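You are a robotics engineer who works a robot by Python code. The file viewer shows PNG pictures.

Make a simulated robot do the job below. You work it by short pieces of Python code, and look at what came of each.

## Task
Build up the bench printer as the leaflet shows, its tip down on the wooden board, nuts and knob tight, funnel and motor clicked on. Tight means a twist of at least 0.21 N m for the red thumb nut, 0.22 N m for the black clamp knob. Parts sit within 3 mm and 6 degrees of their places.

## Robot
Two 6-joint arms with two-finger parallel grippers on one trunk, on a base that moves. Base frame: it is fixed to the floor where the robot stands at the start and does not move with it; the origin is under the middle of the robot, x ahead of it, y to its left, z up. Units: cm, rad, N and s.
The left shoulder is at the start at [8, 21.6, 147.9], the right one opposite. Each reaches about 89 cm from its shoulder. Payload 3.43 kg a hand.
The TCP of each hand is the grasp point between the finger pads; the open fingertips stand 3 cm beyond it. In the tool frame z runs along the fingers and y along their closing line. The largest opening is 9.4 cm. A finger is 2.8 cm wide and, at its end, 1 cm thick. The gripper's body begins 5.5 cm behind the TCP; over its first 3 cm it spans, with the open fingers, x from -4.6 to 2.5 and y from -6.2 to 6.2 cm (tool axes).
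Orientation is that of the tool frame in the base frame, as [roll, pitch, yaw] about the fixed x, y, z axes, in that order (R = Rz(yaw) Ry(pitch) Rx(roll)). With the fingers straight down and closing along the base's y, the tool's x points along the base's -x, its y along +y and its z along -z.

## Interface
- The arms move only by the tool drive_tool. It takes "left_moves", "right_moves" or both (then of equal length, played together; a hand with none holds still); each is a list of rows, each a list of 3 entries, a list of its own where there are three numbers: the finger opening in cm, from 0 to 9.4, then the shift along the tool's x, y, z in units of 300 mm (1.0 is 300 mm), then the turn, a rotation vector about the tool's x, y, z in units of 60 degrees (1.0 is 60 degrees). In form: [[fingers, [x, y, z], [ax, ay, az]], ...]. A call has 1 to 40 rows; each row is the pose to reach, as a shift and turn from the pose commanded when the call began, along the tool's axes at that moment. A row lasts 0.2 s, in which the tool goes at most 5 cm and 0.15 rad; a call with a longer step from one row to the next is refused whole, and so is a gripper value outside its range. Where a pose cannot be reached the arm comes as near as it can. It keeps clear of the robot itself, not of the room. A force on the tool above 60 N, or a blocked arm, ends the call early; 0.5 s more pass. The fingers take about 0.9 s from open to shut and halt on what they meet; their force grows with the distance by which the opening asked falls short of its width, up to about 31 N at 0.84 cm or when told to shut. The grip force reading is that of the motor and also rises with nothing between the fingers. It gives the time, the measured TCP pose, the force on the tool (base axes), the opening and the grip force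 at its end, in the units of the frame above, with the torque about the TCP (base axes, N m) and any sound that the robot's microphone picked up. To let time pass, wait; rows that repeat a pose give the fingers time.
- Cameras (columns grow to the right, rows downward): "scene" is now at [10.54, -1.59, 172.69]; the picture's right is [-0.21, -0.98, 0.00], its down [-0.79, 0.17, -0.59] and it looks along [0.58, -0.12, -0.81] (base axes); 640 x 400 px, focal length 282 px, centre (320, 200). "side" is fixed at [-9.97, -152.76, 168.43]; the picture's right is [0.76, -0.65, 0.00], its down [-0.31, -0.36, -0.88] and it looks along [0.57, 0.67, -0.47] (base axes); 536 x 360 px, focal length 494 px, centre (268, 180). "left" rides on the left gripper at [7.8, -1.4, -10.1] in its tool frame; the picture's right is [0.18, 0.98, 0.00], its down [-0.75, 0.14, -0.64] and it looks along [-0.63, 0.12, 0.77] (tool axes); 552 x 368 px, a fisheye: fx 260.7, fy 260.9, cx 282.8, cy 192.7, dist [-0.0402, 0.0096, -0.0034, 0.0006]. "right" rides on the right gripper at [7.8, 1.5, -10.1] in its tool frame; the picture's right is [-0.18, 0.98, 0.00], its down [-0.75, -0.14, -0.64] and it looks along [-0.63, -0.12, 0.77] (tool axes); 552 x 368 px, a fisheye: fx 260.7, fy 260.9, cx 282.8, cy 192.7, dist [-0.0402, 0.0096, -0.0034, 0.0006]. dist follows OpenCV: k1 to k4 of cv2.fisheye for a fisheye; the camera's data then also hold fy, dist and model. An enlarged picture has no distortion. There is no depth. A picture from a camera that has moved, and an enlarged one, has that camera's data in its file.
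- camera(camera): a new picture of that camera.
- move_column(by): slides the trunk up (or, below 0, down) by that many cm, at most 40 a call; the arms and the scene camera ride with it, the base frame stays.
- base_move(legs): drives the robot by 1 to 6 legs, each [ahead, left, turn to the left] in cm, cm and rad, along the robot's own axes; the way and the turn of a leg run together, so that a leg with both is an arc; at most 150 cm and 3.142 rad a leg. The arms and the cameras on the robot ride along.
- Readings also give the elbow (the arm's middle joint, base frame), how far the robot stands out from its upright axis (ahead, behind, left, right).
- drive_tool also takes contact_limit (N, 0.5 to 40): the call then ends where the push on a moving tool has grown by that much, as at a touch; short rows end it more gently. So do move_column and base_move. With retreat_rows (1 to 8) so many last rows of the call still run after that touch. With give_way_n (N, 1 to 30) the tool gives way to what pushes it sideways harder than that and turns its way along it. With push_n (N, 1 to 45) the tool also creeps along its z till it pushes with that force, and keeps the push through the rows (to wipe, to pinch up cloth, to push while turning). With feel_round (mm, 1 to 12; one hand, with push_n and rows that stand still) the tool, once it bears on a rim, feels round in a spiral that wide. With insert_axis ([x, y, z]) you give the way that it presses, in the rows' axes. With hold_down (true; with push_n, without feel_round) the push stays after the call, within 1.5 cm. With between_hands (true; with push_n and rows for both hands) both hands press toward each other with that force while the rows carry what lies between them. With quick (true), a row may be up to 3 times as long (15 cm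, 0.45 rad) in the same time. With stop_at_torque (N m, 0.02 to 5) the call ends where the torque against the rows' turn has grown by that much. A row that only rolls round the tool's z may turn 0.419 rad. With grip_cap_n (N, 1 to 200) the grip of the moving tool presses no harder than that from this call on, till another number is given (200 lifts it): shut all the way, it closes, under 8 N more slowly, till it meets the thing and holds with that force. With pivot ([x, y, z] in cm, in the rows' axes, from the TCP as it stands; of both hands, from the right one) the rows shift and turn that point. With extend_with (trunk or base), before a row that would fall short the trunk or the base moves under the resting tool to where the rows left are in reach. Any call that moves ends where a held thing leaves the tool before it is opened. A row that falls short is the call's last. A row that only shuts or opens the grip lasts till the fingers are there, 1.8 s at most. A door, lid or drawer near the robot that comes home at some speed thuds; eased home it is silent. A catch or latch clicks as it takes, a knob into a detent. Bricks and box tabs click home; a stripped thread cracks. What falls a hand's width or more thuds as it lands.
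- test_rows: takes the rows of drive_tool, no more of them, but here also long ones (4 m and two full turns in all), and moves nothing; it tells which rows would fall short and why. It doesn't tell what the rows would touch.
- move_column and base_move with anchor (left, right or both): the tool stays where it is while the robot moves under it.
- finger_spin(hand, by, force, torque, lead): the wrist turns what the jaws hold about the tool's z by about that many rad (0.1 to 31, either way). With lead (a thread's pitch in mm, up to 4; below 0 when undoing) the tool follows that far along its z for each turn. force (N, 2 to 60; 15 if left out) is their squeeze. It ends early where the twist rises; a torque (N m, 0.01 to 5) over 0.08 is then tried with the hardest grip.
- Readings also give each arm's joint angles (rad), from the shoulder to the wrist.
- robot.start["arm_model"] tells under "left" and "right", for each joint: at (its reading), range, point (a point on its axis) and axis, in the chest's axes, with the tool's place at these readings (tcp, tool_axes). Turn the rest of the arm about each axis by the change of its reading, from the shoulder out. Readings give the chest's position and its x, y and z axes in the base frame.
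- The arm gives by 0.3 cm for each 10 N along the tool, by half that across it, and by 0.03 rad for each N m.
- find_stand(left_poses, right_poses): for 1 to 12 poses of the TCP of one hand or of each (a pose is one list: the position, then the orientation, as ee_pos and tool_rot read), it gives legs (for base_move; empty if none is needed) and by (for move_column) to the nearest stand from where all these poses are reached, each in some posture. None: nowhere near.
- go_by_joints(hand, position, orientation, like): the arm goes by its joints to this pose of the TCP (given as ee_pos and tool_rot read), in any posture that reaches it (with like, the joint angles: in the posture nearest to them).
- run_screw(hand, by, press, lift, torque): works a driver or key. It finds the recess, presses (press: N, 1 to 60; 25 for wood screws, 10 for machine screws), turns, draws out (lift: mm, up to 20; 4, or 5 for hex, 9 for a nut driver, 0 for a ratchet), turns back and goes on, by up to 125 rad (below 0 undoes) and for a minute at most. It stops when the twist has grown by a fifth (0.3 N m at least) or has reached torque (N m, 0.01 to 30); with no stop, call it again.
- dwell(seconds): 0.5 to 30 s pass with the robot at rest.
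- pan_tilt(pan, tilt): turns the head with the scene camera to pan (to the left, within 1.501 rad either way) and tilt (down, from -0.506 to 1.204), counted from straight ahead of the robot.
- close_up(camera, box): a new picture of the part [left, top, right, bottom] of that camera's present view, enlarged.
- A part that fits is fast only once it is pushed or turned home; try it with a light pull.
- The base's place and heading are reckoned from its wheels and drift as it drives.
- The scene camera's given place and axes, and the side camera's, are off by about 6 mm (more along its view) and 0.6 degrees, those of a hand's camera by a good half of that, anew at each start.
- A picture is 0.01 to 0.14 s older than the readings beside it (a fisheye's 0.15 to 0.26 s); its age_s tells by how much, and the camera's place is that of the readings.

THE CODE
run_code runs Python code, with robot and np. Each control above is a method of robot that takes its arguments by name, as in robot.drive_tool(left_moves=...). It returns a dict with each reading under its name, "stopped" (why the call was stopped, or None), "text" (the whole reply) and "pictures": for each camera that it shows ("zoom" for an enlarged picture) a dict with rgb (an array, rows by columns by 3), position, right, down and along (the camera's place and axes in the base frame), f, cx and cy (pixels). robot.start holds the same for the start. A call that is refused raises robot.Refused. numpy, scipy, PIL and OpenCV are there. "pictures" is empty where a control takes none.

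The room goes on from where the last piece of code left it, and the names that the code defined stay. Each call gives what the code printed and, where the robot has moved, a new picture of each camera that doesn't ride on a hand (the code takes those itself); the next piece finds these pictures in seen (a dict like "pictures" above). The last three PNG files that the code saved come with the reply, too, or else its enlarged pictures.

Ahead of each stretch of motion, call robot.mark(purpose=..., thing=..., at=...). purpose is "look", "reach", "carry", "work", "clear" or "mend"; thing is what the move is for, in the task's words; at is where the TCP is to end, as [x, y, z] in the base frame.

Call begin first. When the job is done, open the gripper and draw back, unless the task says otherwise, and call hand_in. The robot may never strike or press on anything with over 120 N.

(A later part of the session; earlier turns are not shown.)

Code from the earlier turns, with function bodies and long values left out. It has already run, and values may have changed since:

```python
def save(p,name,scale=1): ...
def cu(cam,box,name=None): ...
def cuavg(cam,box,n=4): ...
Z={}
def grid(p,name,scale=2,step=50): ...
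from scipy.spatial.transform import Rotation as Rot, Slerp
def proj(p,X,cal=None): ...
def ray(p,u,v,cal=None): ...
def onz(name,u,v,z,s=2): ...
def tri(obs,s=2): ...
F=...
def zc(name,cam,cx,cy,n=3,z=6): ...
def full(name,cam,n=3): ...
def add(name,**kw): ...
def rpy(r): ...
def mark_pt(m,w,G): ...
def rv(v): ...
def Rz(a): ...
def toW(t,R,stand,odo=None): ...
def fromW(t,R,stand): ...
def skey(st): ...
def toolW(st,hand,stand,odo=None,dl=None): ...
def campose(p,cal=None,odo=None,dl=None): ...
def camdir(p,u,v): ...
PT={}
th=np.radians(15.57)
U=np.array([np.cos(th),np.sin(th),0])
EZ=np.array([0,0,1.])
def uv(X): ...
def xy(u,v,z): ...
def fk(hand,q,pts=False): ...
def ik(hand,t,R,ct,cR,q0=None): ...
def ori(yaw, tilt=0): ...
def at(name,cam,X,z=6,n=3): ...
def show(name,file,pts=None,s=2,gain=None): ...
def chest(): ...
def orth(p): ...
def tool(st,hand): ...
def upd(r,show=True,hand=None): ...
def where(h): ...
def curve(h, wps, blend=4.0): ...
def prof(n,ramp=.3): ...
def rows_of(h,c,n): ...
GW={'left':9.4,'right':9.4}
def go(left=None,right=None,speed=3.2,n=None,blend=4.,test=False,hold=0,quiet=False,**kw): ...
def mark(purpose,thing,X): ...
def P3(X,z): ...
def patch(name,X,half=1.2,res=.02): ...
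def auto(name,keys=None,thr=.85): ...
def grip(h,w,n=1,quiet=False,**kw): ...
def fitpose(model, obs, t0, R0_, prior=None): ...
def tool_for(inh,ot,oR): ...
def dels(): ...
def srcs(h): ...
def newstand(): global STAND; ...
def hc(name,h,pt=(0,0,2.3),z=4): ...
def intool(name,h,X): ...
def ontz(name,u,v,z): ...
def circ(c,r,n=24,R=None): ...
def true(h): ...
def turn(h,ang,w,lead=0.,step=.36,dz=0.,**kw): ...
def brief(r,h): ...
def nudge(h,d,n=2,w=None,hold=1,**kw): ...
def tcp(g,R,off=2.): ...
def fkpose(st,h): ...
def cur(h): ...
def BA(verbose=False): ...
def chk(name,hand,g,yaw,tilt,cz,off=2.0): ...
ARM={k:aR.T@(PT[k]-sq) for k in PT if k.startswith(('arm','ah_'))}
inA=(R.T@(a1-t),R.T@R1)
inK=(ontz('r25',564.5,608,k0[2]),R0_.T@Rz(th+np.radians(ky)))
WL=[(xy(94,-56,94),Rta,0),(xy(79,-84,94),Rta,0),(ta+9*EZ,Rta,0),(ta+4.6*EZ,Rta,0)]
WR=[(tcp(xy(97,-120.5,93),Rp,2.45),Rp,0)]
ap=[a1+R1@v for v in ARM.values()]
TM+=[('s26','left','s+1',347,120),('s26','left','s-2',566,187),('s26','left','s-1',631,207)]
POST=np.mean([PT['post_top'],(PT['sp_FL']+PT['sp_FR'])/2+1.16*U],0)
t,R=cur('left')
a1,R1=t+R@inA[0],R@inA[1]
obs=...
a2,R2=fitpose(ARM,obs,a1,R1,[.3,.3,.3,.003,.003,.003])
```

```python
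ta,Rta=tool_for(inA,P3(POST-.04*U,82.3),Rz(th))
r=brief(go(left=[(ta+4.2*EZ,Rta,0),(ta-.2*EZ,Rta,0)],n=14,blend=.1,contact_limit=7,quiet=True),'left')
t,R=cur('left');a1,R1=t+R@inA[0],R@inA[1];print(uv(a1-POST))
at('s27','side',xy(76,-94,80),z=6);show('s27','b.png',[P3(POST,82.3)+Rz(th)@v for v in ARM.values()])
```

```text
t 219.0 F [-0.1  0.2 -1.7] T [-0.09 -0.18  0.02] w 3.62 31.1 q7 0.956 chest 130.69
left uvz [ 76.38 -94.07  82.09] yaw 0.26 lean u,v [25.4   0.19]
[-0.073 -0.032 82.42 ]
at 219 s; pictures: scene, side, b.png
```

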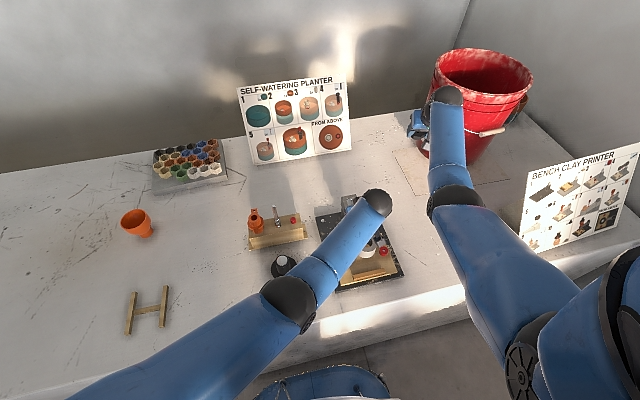

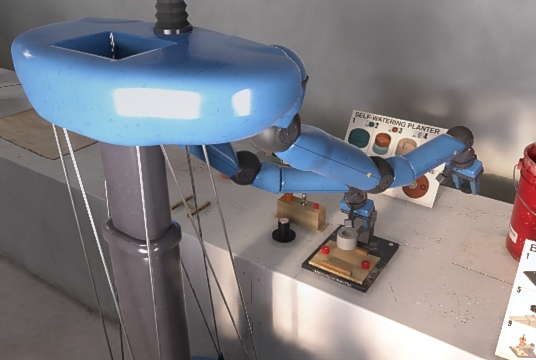

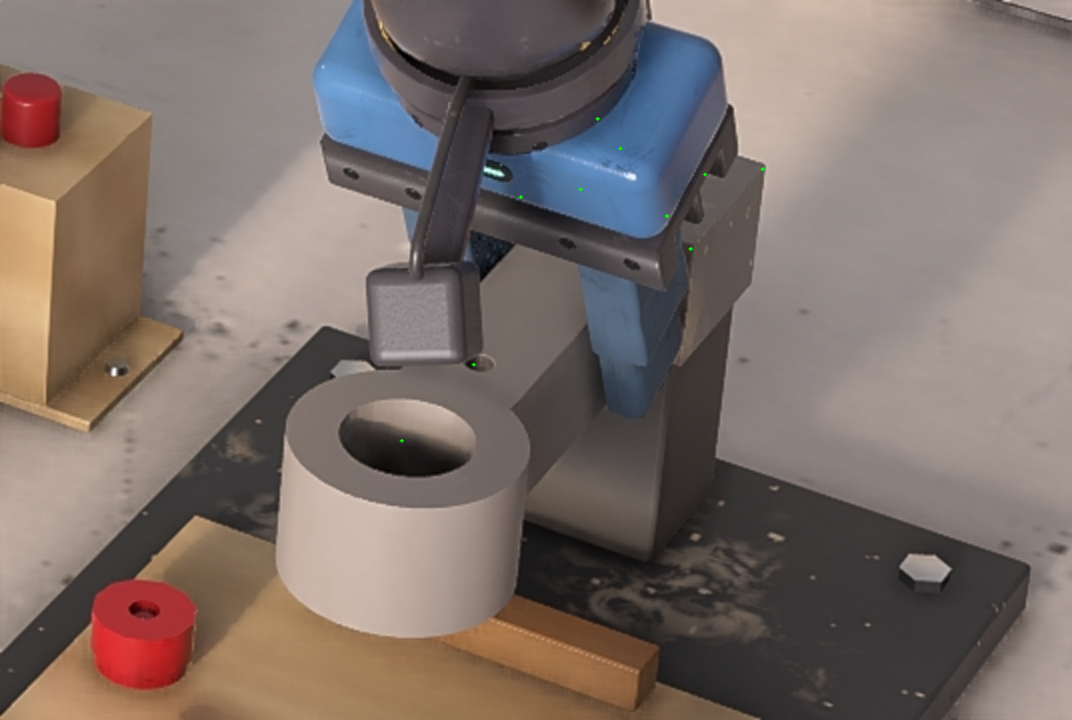

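```python
mark('clear','grey arm of the printer',P3(t,88.5))
r=brief(grip('left',4.9,quiet=True),'left')
at('s28','side',xy(76,-94,80),z=6);show('s28','b.png',[P3(POST,82.42)+Rz(th)@v for v in ARM.values()])
hc('l28','left',(1.5,0,1),z=2);show('l28','a.png',[P3(POST,82.42)+Rz(th)@v for v in ARM.values()])
d=uv(PT['tabhole']-PT['barrel']);tyaw=np.degrees(np.arctan2(d[1],d[0]));print(uv(PT['barrel']),d,tyaw)
Rb=ori(tyaw,12);t,R=cur('left');tb=tcp(P3(PT['barrel'],88.5),Rb)
WL=[(P3(t,88.5),R,4.9),(xy(79,-79,93.5),ori(0,17),4.9),(P3(tb,93.5),Rb,4.9),(tb,Rb,4.9)]
tk,Rtk=tool_for(inK,P3(POST,83.9+1.68+1.0),Rz(th))
WR=[(tk+4*EZ,Rtk,0),(tk,Rtk,0)]
go(left=WL,right=WR,test=True,blend={'left':[2,6,2],'right':3},speed=3.6)
```

```text
t 219.8 F [-0.2  0.5  0.3] T [-0.01 -0.01  0.03] w 4.91 0.1 q7 0.958 chest 130.68
left uvz [ 76.35 -94.15  81.97] yaw 0.32 lean u,v [25.11  0.32]
[ 82.394 -63.565  83.921] [ 4.341  0.019 -2.594] 0.24535125212299455
left 15 rows; ik err 0.0 margin 0.12 elbow z 100.0 q [-0.27  0.47  0.    1.55 -0.06 -1.82  0.28]
right 15 rows; ik err 0.0 margin 0.42 elbow z 96.0 q [ 0.02  0.23  0.    1.77  0.02 -1.48 -0.04]
every row is in reach
at 220 s; pictures: scene, side, b.png, a.png
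```

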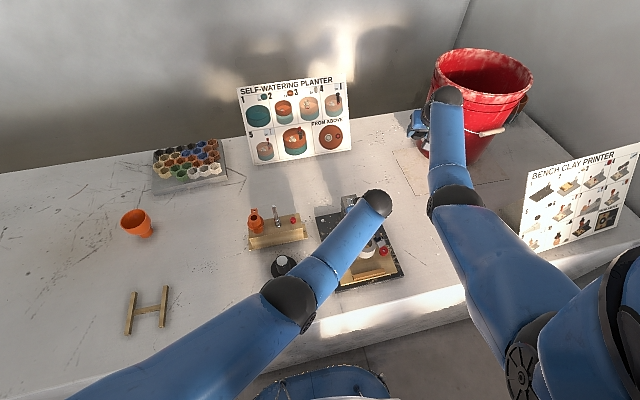

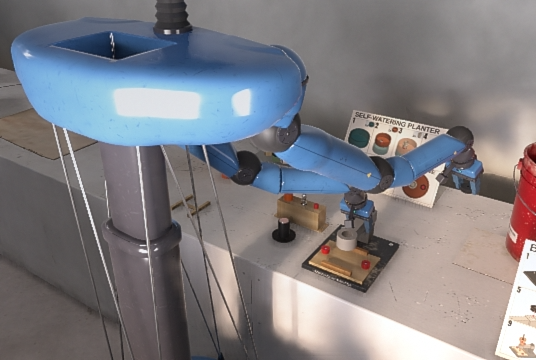

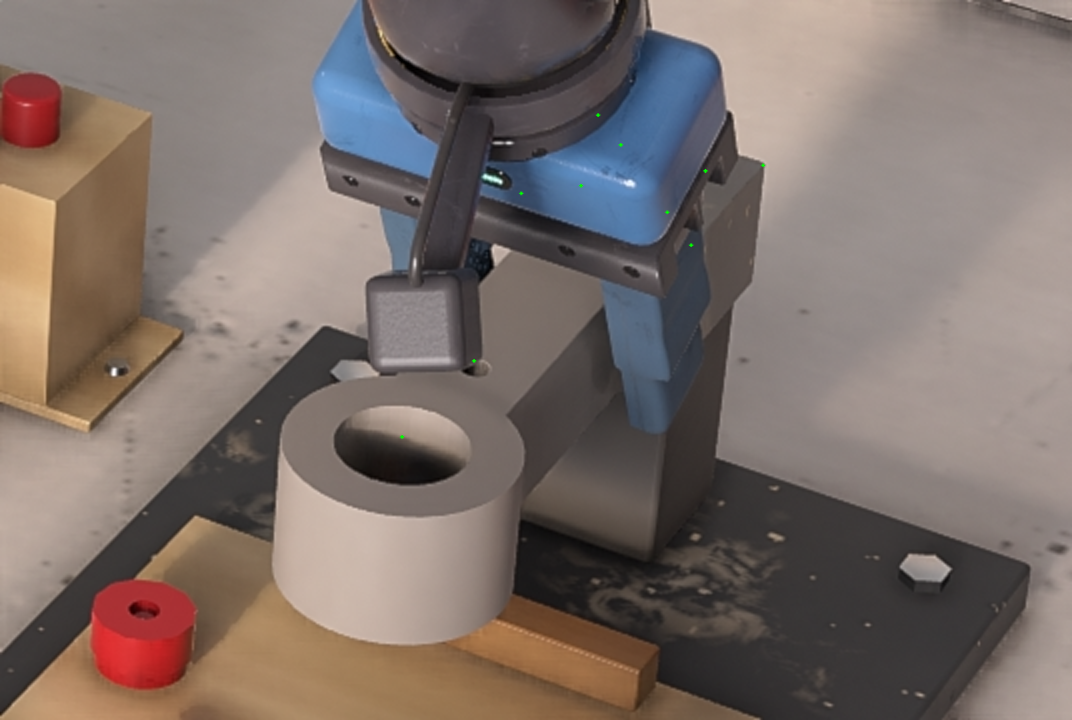

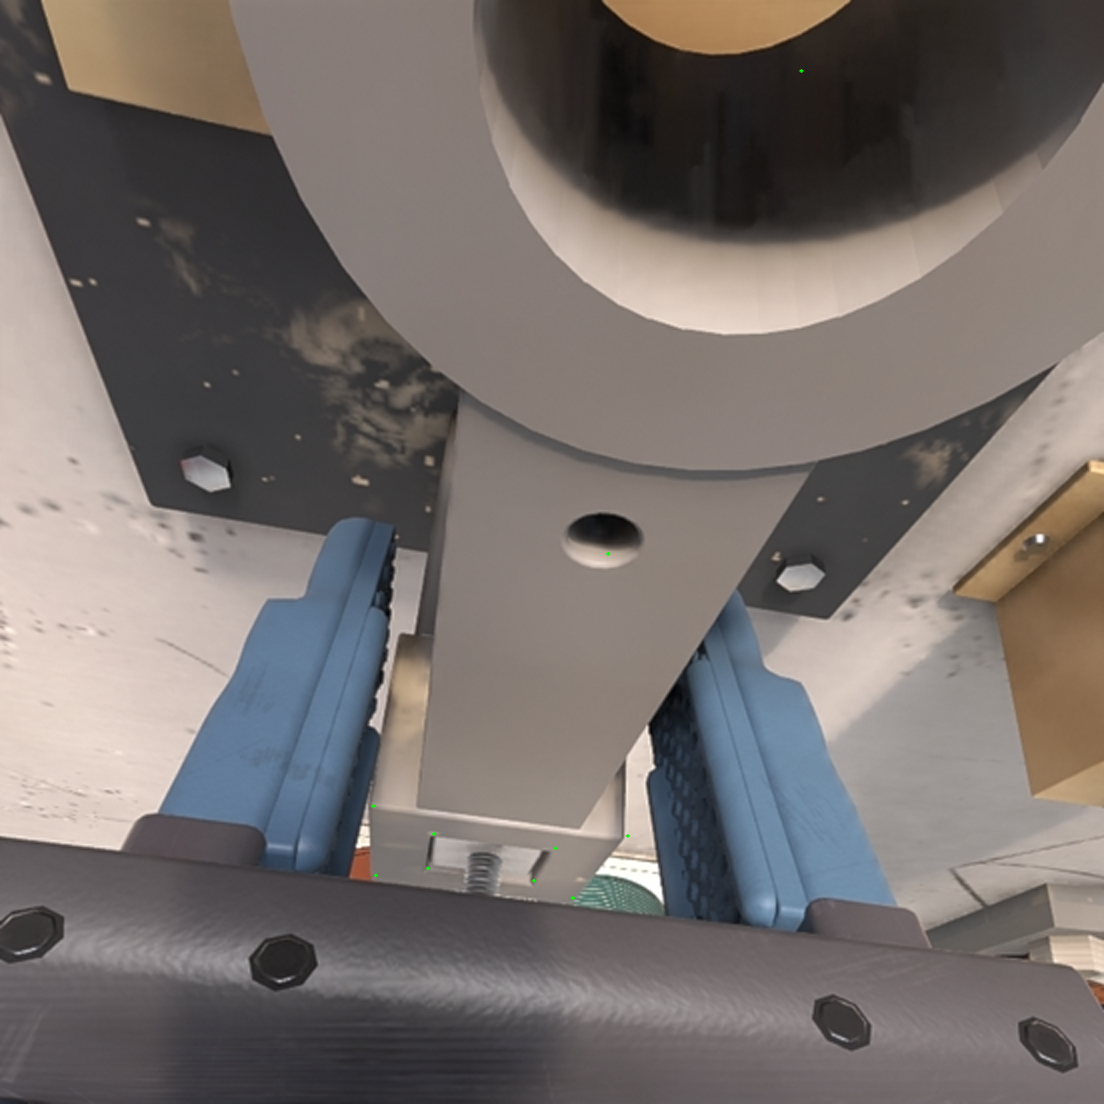

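```python
mark('carry','black clamp knob',tk-1.9*EZ)
r=go(left=WL,right=WR,blend={'left':[2,6,2],'right':3},n=17,hold=2,quiet=True);where('left');where('right');print(r['stopped'],r['left_contact_force'],r['right_contact_force'])
newstand();t,R=cur('right');k1=t+R@inK[0]
at('h29','scene',xy(76,-90,80),z=4.5);auto('h29',thr=.85);show('h29','a.png',[k1])
at('s29','side',xy(78,-94,82),z=6);show('s29','b.png',[k1])
hc('r29','right',(2,0,2),z=2);auto('r29',thr=.85);show('r29','c.png',[k1,PT['post_top'],PT['boltL'],PT['boltR']])
```

```text
left uvz [ 82.09 -63.25  90.21] yaw -0.14 lean u,v [12.19 -0.13]
right uvz [ 81.23 -93.95  88.36] yaw -0.21 lean u,v [29.66  0.08]
None [-0.6, -0.5, -0.8] [0.2, -0.9, -0.9]
h29 5 marks, mean shift u,v [-0.086 -0.005]
r29 4 marks, mean shift u,v [0.019 0.065]
at 224 s; pictures: scene, side, a.png, b.png, c.png
```

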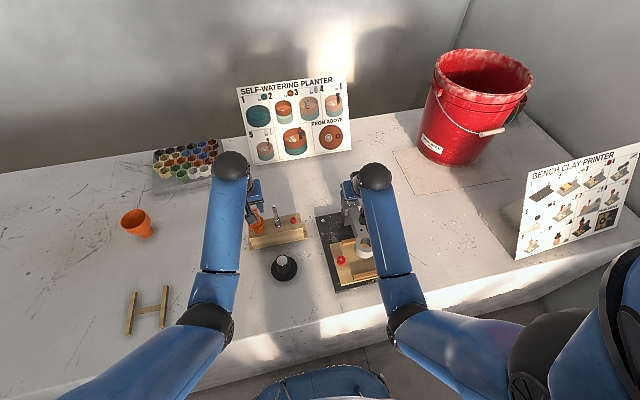

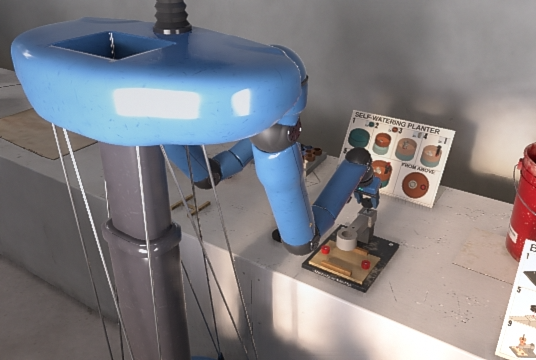

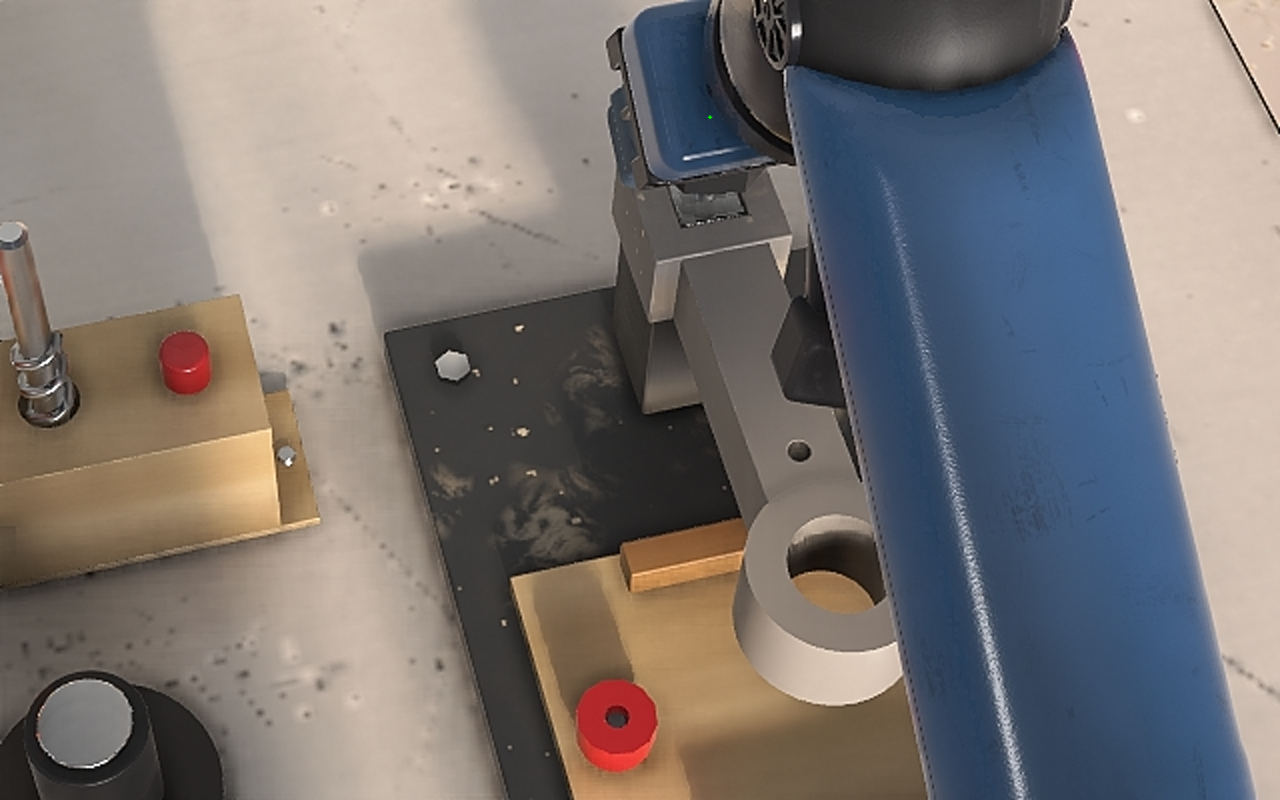

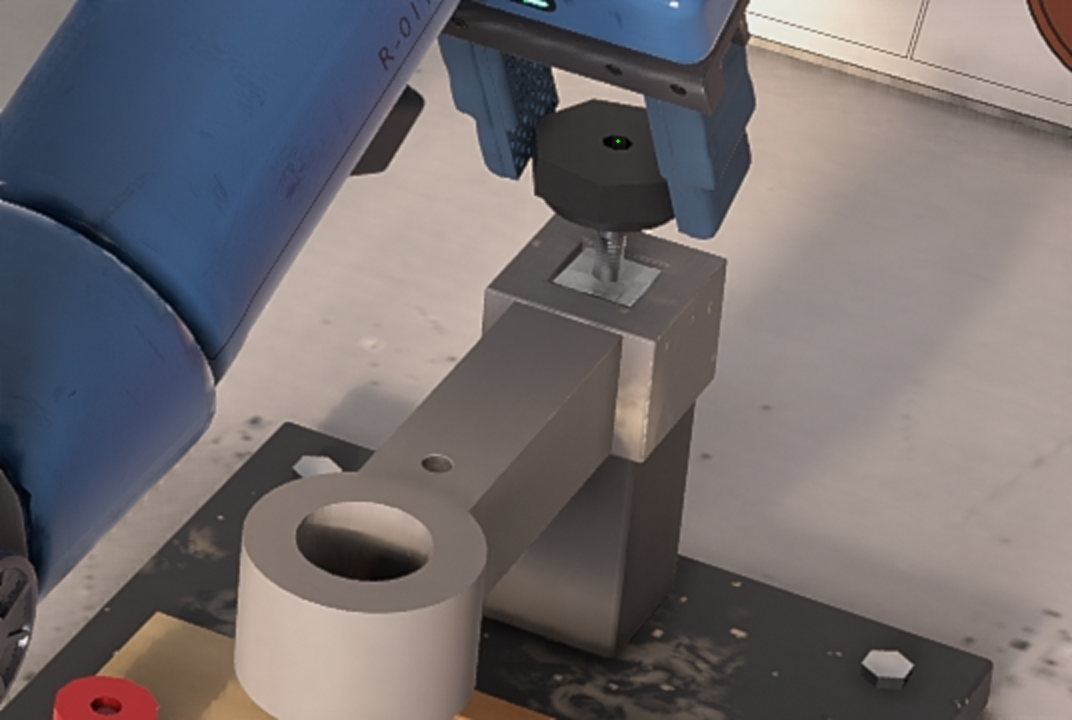

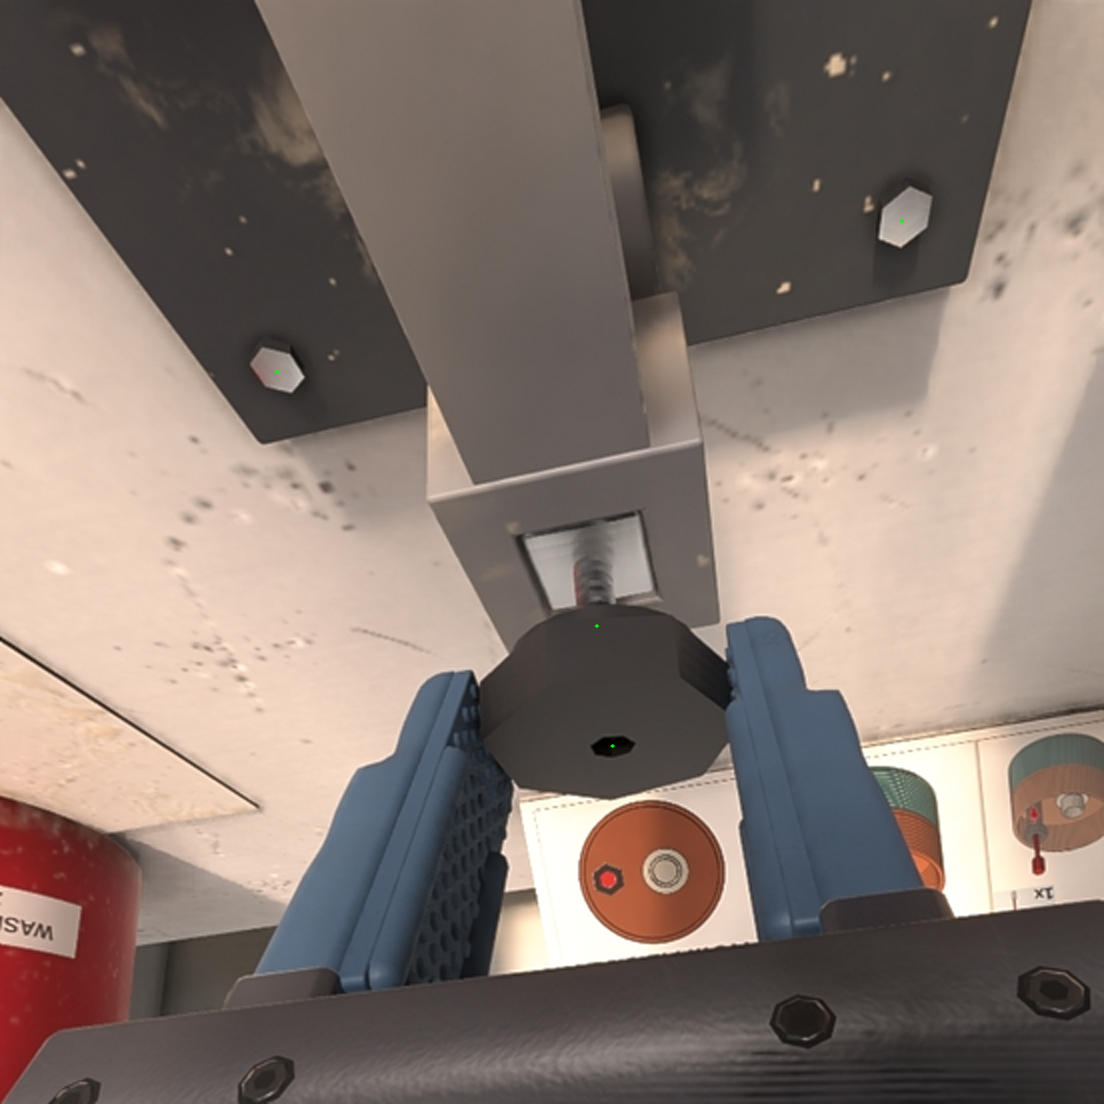

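```python
add('r29',boltL=(905,217),boltR=(277,369.5));add('h29',boltL=(452,364),rack_FR=(271,428),rack_BR=(240,294),B_BL=(510,577),auger=(11,233),motor=(85,722))
TM+=[('s29','right','s-2',613,69),('s29','right','s-1',678,90),('r29','right','s-2',266,1080),('r29','right','s+2',803,1020),('r29','right','s+1',1054,992)]
BA();dels()
POST=np.mean([PT['post_top'],(PT['sp_FL']+PT['sp_FR'])/2+1.16*U],0);POST[2]=0
t,R=cur('right');k1=t+R@inK[0];kR=R@inK[1];print(uv(k1-1.68*kR[:,2]-POST),np.degrees(Rot.from_matrix(Rz(-th)@kR).as_rotvec()),uv(PT['post_top']-POST))
X,e=tri([('s29',617,143),('r29',613,746)]);print(uv(X-POST),e)
```

```text
rms 0.5131543498741981 bad [('s2_rg', 't++', np.float64(3.6))]
odo 12 [-0.644  0.563] -0.0094 [0.07  0.074 0.002]
(46.0, 'right') [-0.006 -0.007 -0.028] [-0.381 -0.58  -0.176]
(46.0, 'scene') [0.006 0.007 0.01 ] [ 0.148 -0.338  0.364]
[ 0.05   0.055 84.915] [ 0.106  0.195 -0.055] [ 0.009  0.005 83.941]
[-0.041  0.068 86.638] 0.01278428210178919
at 224 s; pictures: none, as the robot has not moved
```

```python
t2=t+xy(-.02,-.06,0)
r=brief(go(right=[(t2-.4*EZ,R,0),(t2-2.12*EZ,R,0)],n=11,blend=.05,contact_limit=5,quiet=True),'right')
t,R=cur('right');k1=t+R@inK[0];print(uv(k1-POST))
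at('s30','side',xy(78,-94,82),z=6);show('s30','b.png',[k1])
hc('r30','right',(2,0,2),z=2);auto('r30',thr=.85);show('r30','c.png',[k1],gain=.75)
```

```text
t 226.1 F [ 1.6 -2.1  3.1] T [-0.02 -0.02 -0.02] w 4.53 30.1 q7 -0.037 chest 130.58
right uvz [ 81.21 -94.02  86.39] yaw -0.45 lean u,v [29.85 -0.08]
[ 0.02  -0.007 84.665]
r30 4 marks, mean shift u,v [-0.02   0.044]
at 226 s; pictures: scene, side, b.png, c.png
```

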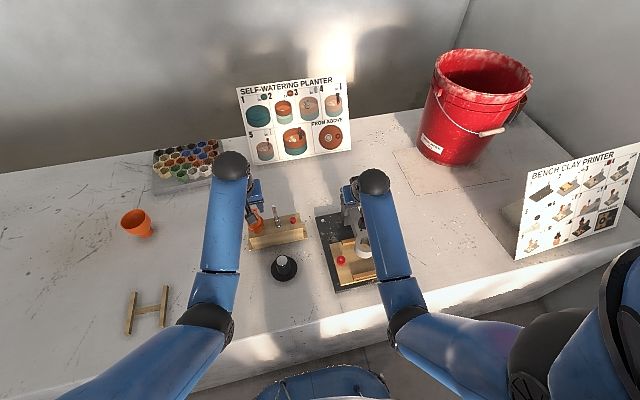

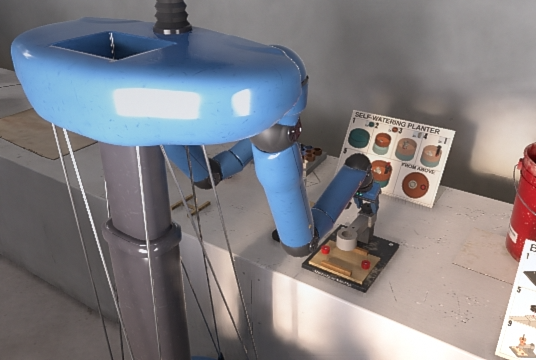

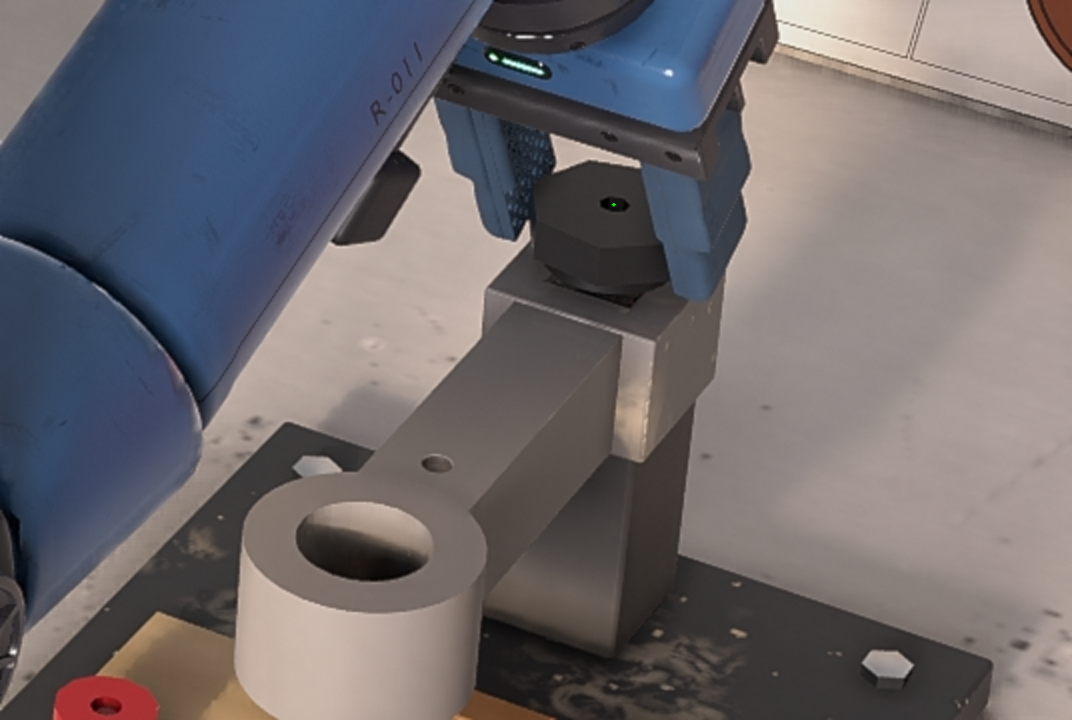

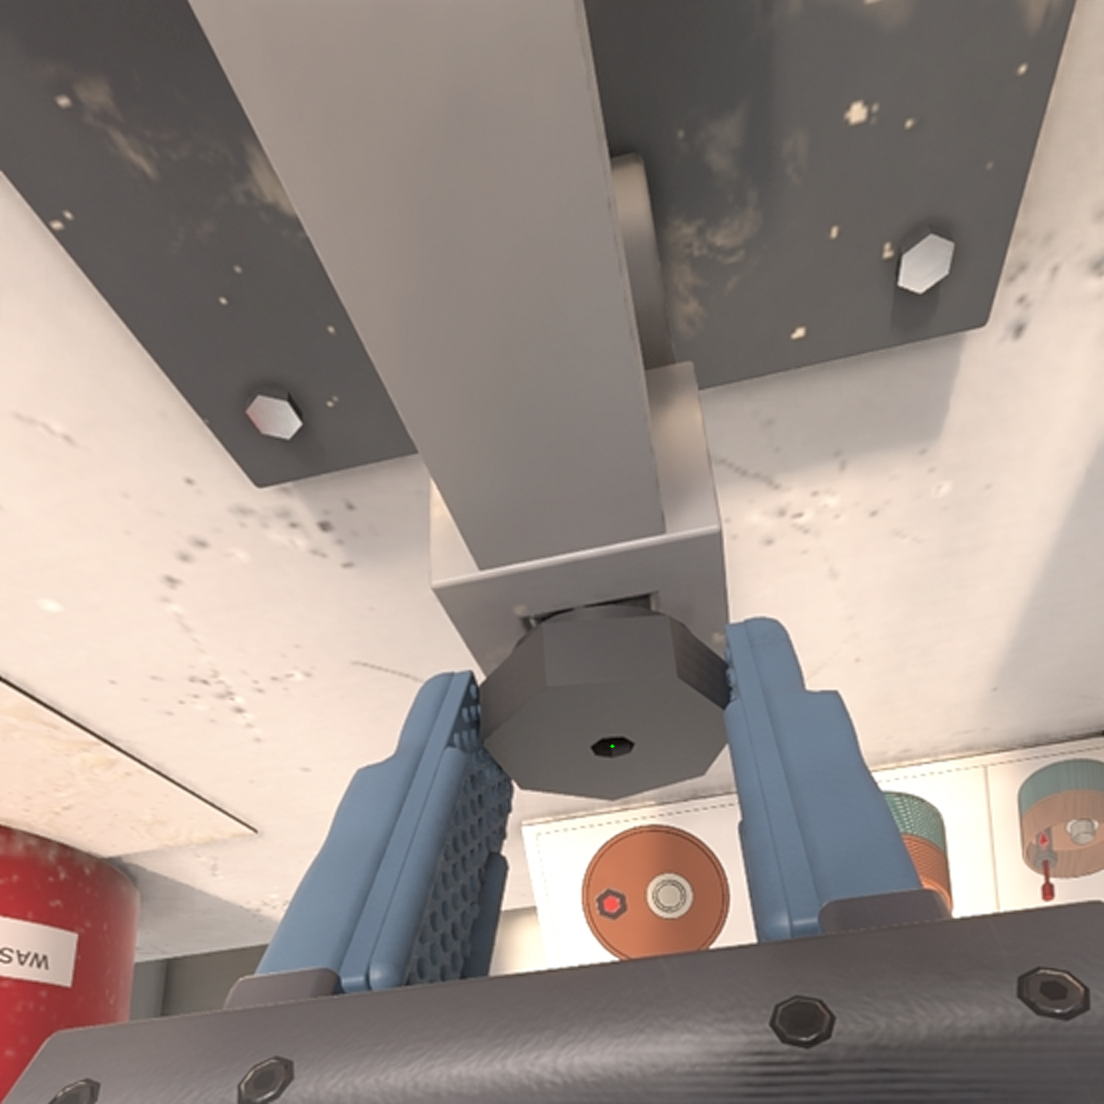

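```python
mark('work','black clamp knob',P3(POST,86.0))
add('r30',boltL=(926,263),boltR=(274,417));BA()
r=grip('right',6.0,quiet=True)
t,R=cur('right');g=t+R@[0,0,2.45];print(uv(g-POST))
Wk=[(tcp(P3(POST,g[2]+(84.05-g[2])*a)+(1-a)*P3(g-POST,0),ori(0,30*(1-a)),2.45),ori(0,30*(1-a)),6.0) for a in(.33,.67,1.)]
r=brief(go(right=Wk,n=8,hold=2,quiet=True),'right')
hc('r31','right',(2,0,2),z=2);auto('r31',thr=.85);t,R=cur('right');show('r31','c.png',circ(P3(t,84.65),.4,8),gain=.75)
at('s31','side',xy(78,-94,84),z=6);show('s31','b.png',[P3(t,84.65)])
```

```text
rms 0.5151339344553711 bad [('s2_rg', 't++', np.float64(3.6))]
odo 12 [-0.624  0.542] -0.0086 [0.065 0.07  0.001]
[ 0.07   0.012 84.268]
t 229.5 F [0.6 0.4 0.4] T [-0.03  0.04  0.01] w 6.01 0.0 q7 -0.04 chest 130.58
right uvz [ 82.35 -94.1   86.27] yaw 0.17 lean u,v [ 0.19 -0.11]
r31 5 marks, mean shift u,v [-0.028 -0.012]
at 230 s; pictures: scene, side, c.png, b.png
```

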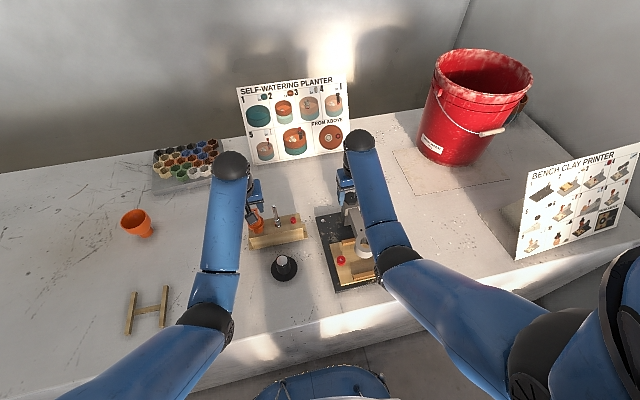

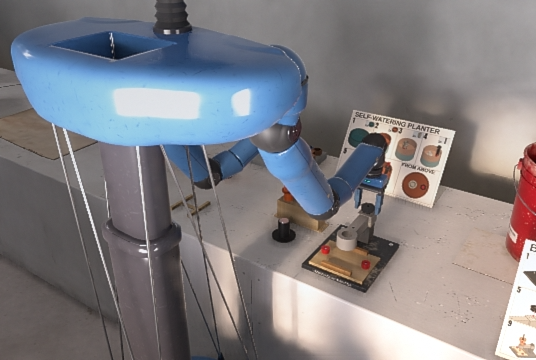

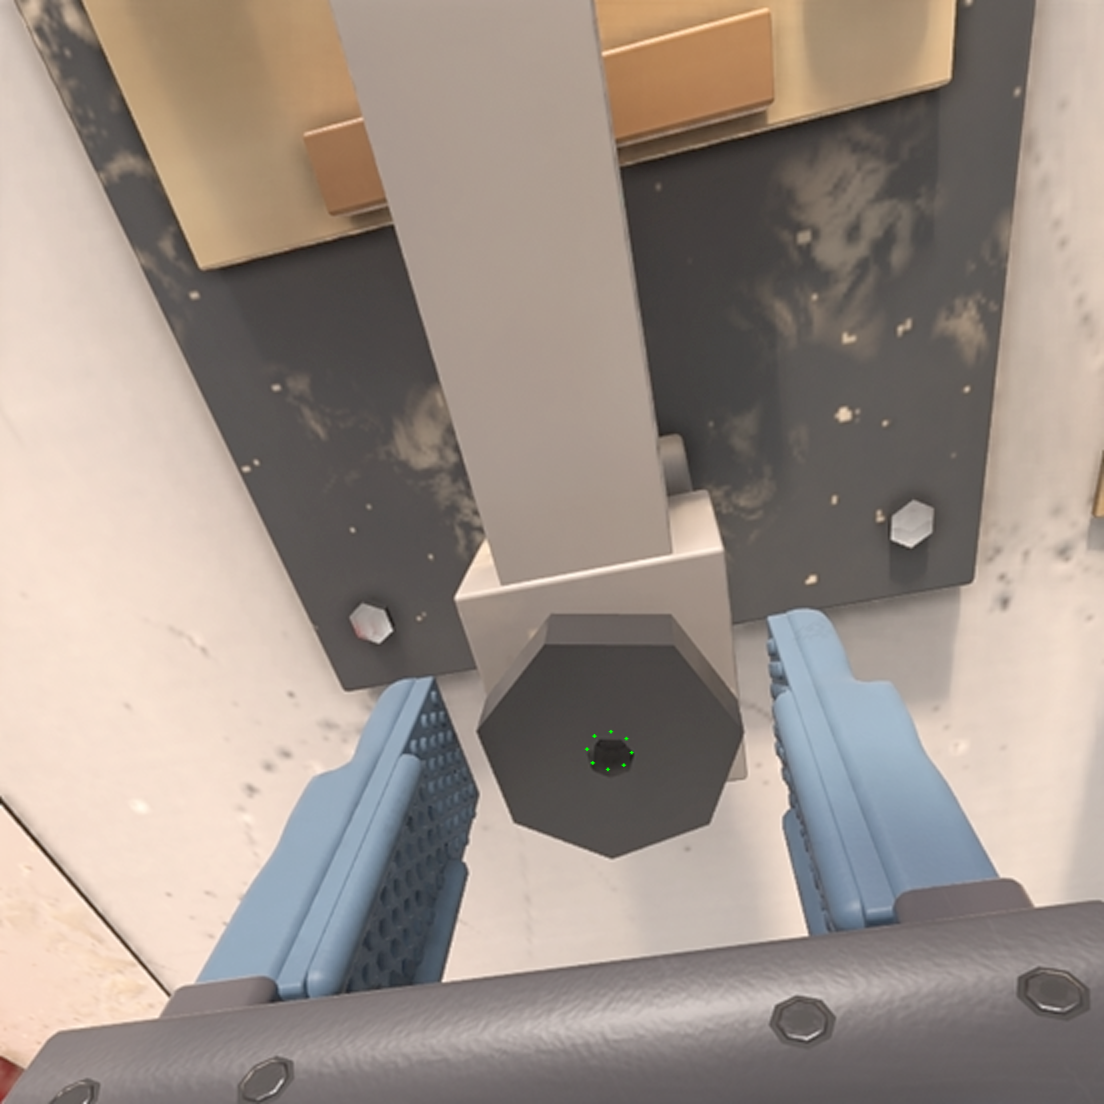

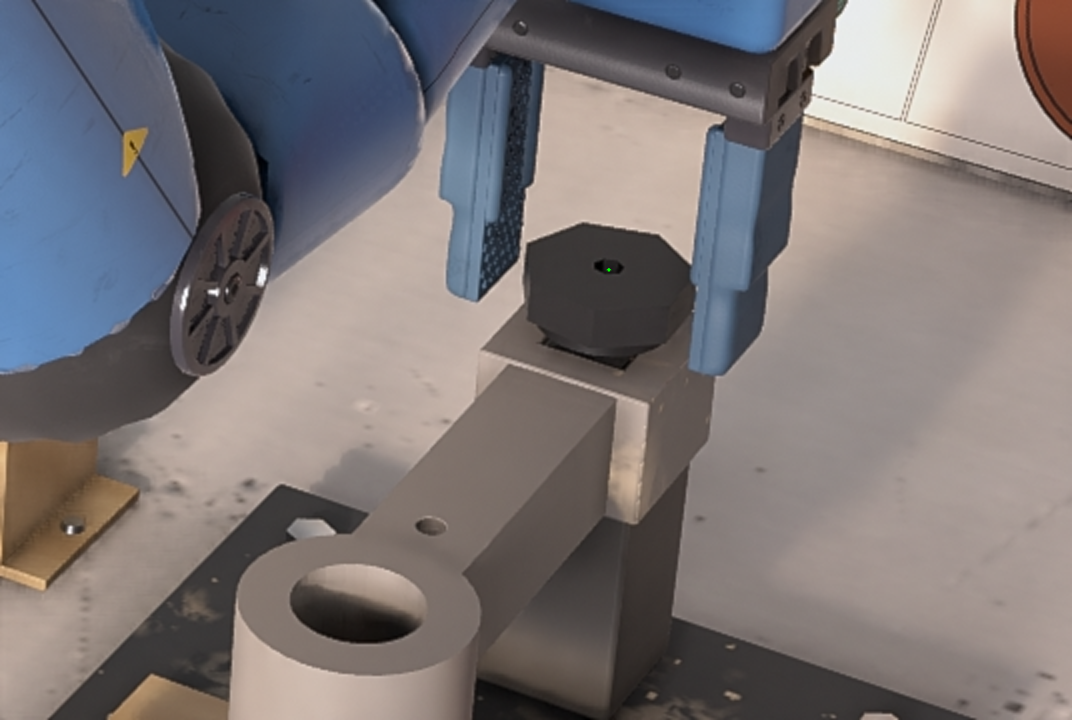

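```python
add('r31',boltL=(912,524.5),boltR=(371.5,623.5));TM+=[('s31','right','s+1',520,27),('s31','right','s-2',673,72),('s31','right','s-1',738,90),('s31','right','t++',478,301)];BA();dels()
X,e=tri([('s31',608,266),('r31',611,757)]);t,R=cur('right');print(uv(X-POST),e,intool('r31','right',X),uv(t+R@[0,0,2.3]-POST))
d=uv((X+POST)/2-(t+R@[0,0,2.3]));print(d)
r=nudge('right',(.8*d[0],.8*d[1],.2),n=2,w=5.3,hold=0);upd(r,False,'right')
r=brief(grip('right',0,quiet=True),'right')
if np.hypot(*r['right_contact_force'][:2])<9:
    r=brief(turn('right',2.8,0,lead=1.25,push_n=4,stop_at_torque=.15),'right')
hc('r32','right',(2,0,2),z=2);t,R=cur('right');show('r32','c.png',circ(P3(t,84.6),.4,8),gain=.75)
at('s32','side',xy(78,-94,84),z=6);show('s32','b.png',[P3(POST,84.65)])
```

```text
rms 1.3532843051585959 bad [('s2_rg', 't++', np.float64(3.5)), ('s31', 's+1', np.float64(44.9))]
odo 12 [-0.609  0.548] -0.0083 [0.06  0.066 0.001]
(51.0, 'right') [ 0.019  0.012 -0.056] [ 0.211 -0.587  0.093]
[ 0.002 -0.03  84.738] 0.012744468944472943 [-0.031  0.035  1.477] [-0.025 -0.066 83.916]
[  0.027   0.051 -41.546]
t 231.4 F [ 2.8 -0.6  0.6] T [-0.03 -0.   -0.02] w 4.53 30.7 q7 -0.038 chest 130.52
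right uvz [ 82.4  -94.06  86.47] yaw 0.12 lean u,v [ 0.29 -0.19]
t 233.9 F [ 2.  -1.1  3.8] T [ 0.06 -0.05  0.03] w 4.49 29.8 q7 2.759 chest 130.55
right uvz [ 82.52 -94.07  86.35] yaw -160.24 lean u,v [ 0.17 -0.09]
at 234 s; pictures: scene, side, c.png, b.png
```

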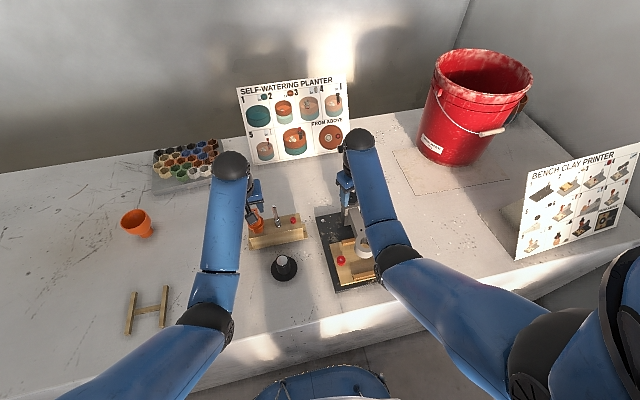

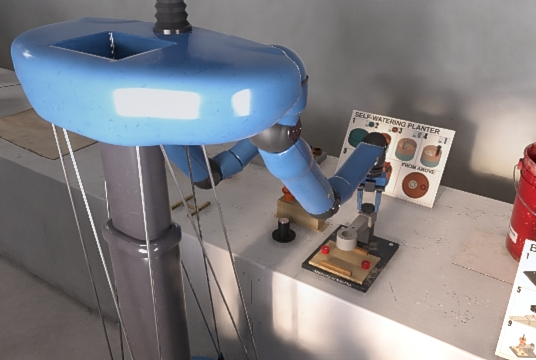

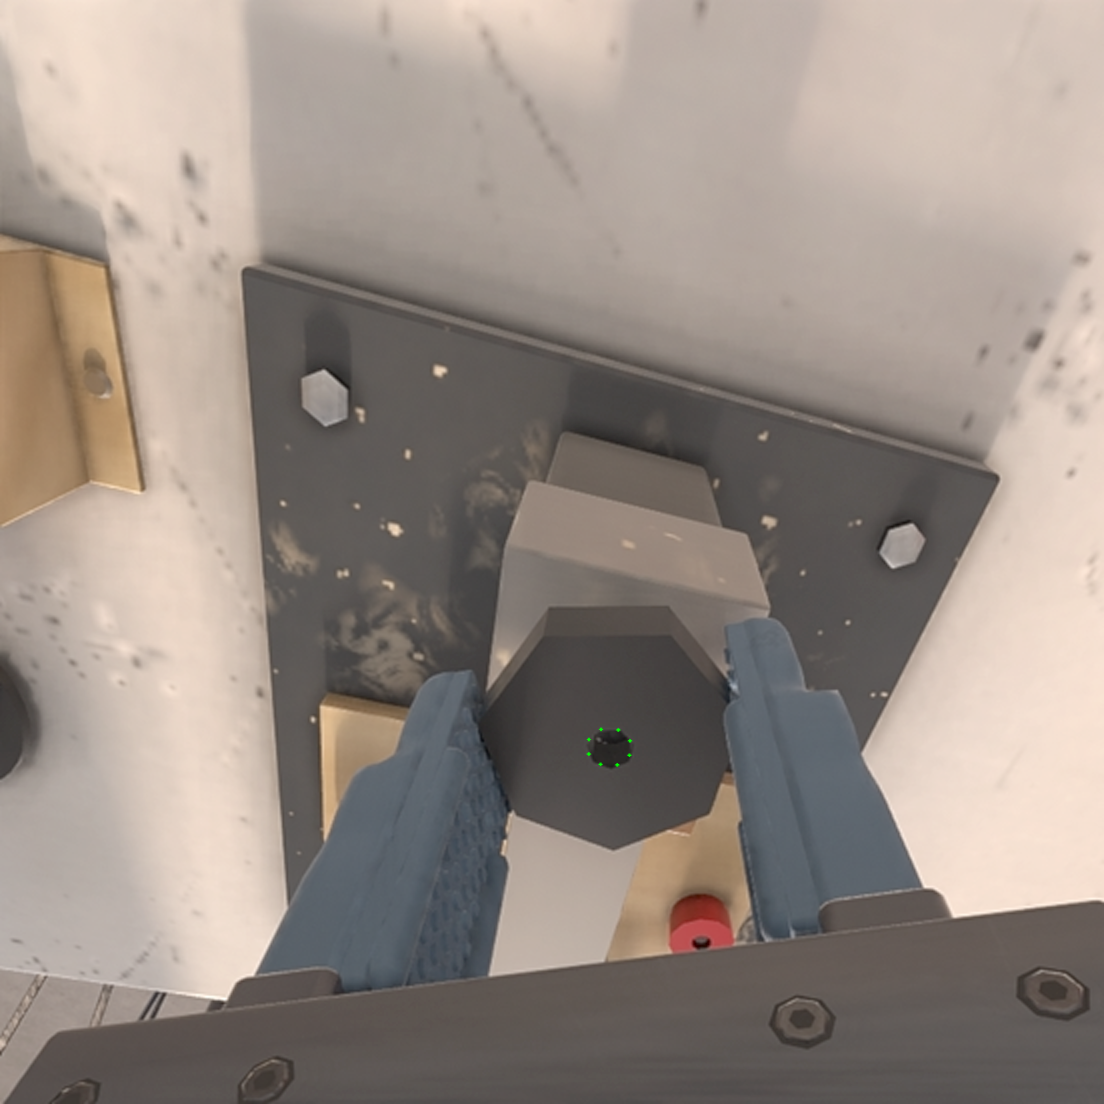

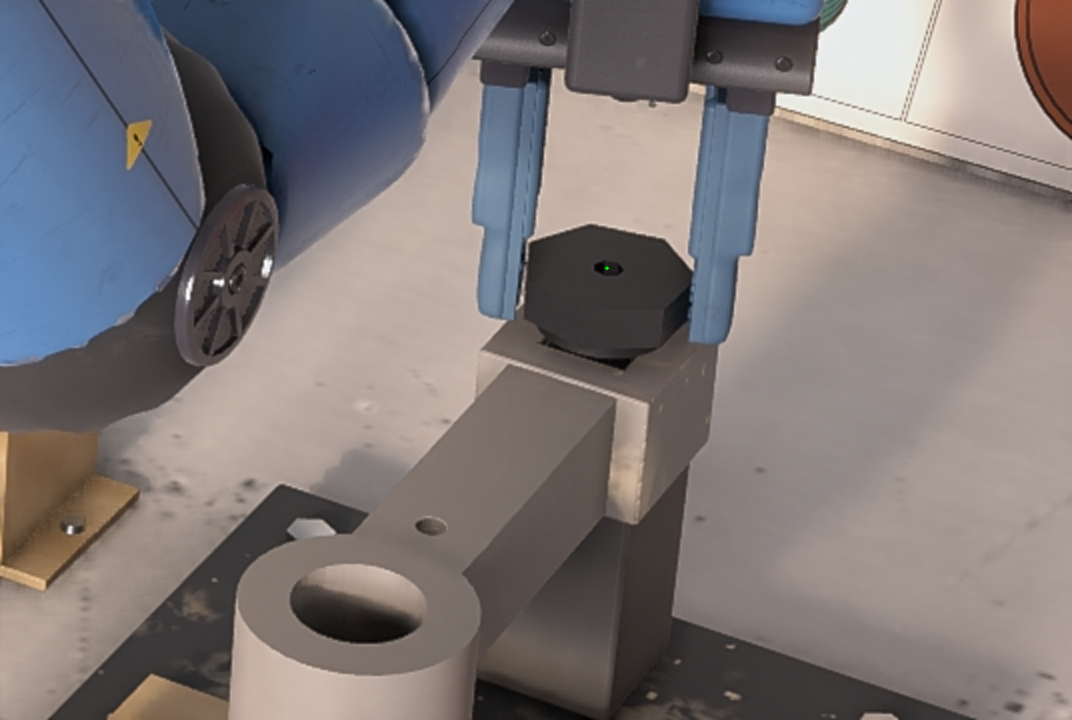

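```python
TM=[o if o[:3]!=('s31','right','s+1') else ('s31','right','s+2',520,27) for o in TM]
r=brief(robot.finger_spin(hand='right',by=31,force=15,torque=.35,lead=1.25),'right');GW['right']=r['right_gripper_width']
upd(r,False);newstand()
hc('r33','right',(2,0,2),z=2);t,R=cur('right');auto('r33',thr=.88);show('r33','c.png',circ(P3(POST,84.1),.4,8),gain=.75)
ap=[P3(POST,82.42)+Rz(th)@v for v in ARM.values()]
at('s33','side',xy(76,-94,82),z=6);show('s33','b.png',[P3(POST,84.1)]+ap)
at('h33','scene',xy(74,-88,80),z=4.5);auto('h33',thr=.85);show('h33','a.png',ap)
```

```text
t 302.4 F [-0.2  0.7  0.2] T [ 0.   -0.03 -0.02] w 6.89 0.1 q7 -0.335 chest 130.56
right uvz [ 82.52 -94.03  85.89] yaw 17.22 lean u,v [0.12 0.12]
  > fingers rolled: 23.056
  > strokes: 10
  > stopped: the twist at the wrist rose to the torque asked for
r33 6 marks, mean shift u,v [0.013 0.024]
h33 5 marks, mean shift u,v [-0.045 -0.02 ]
at 302 s; pictures: scene, side, c.png, b.png, a.png
```

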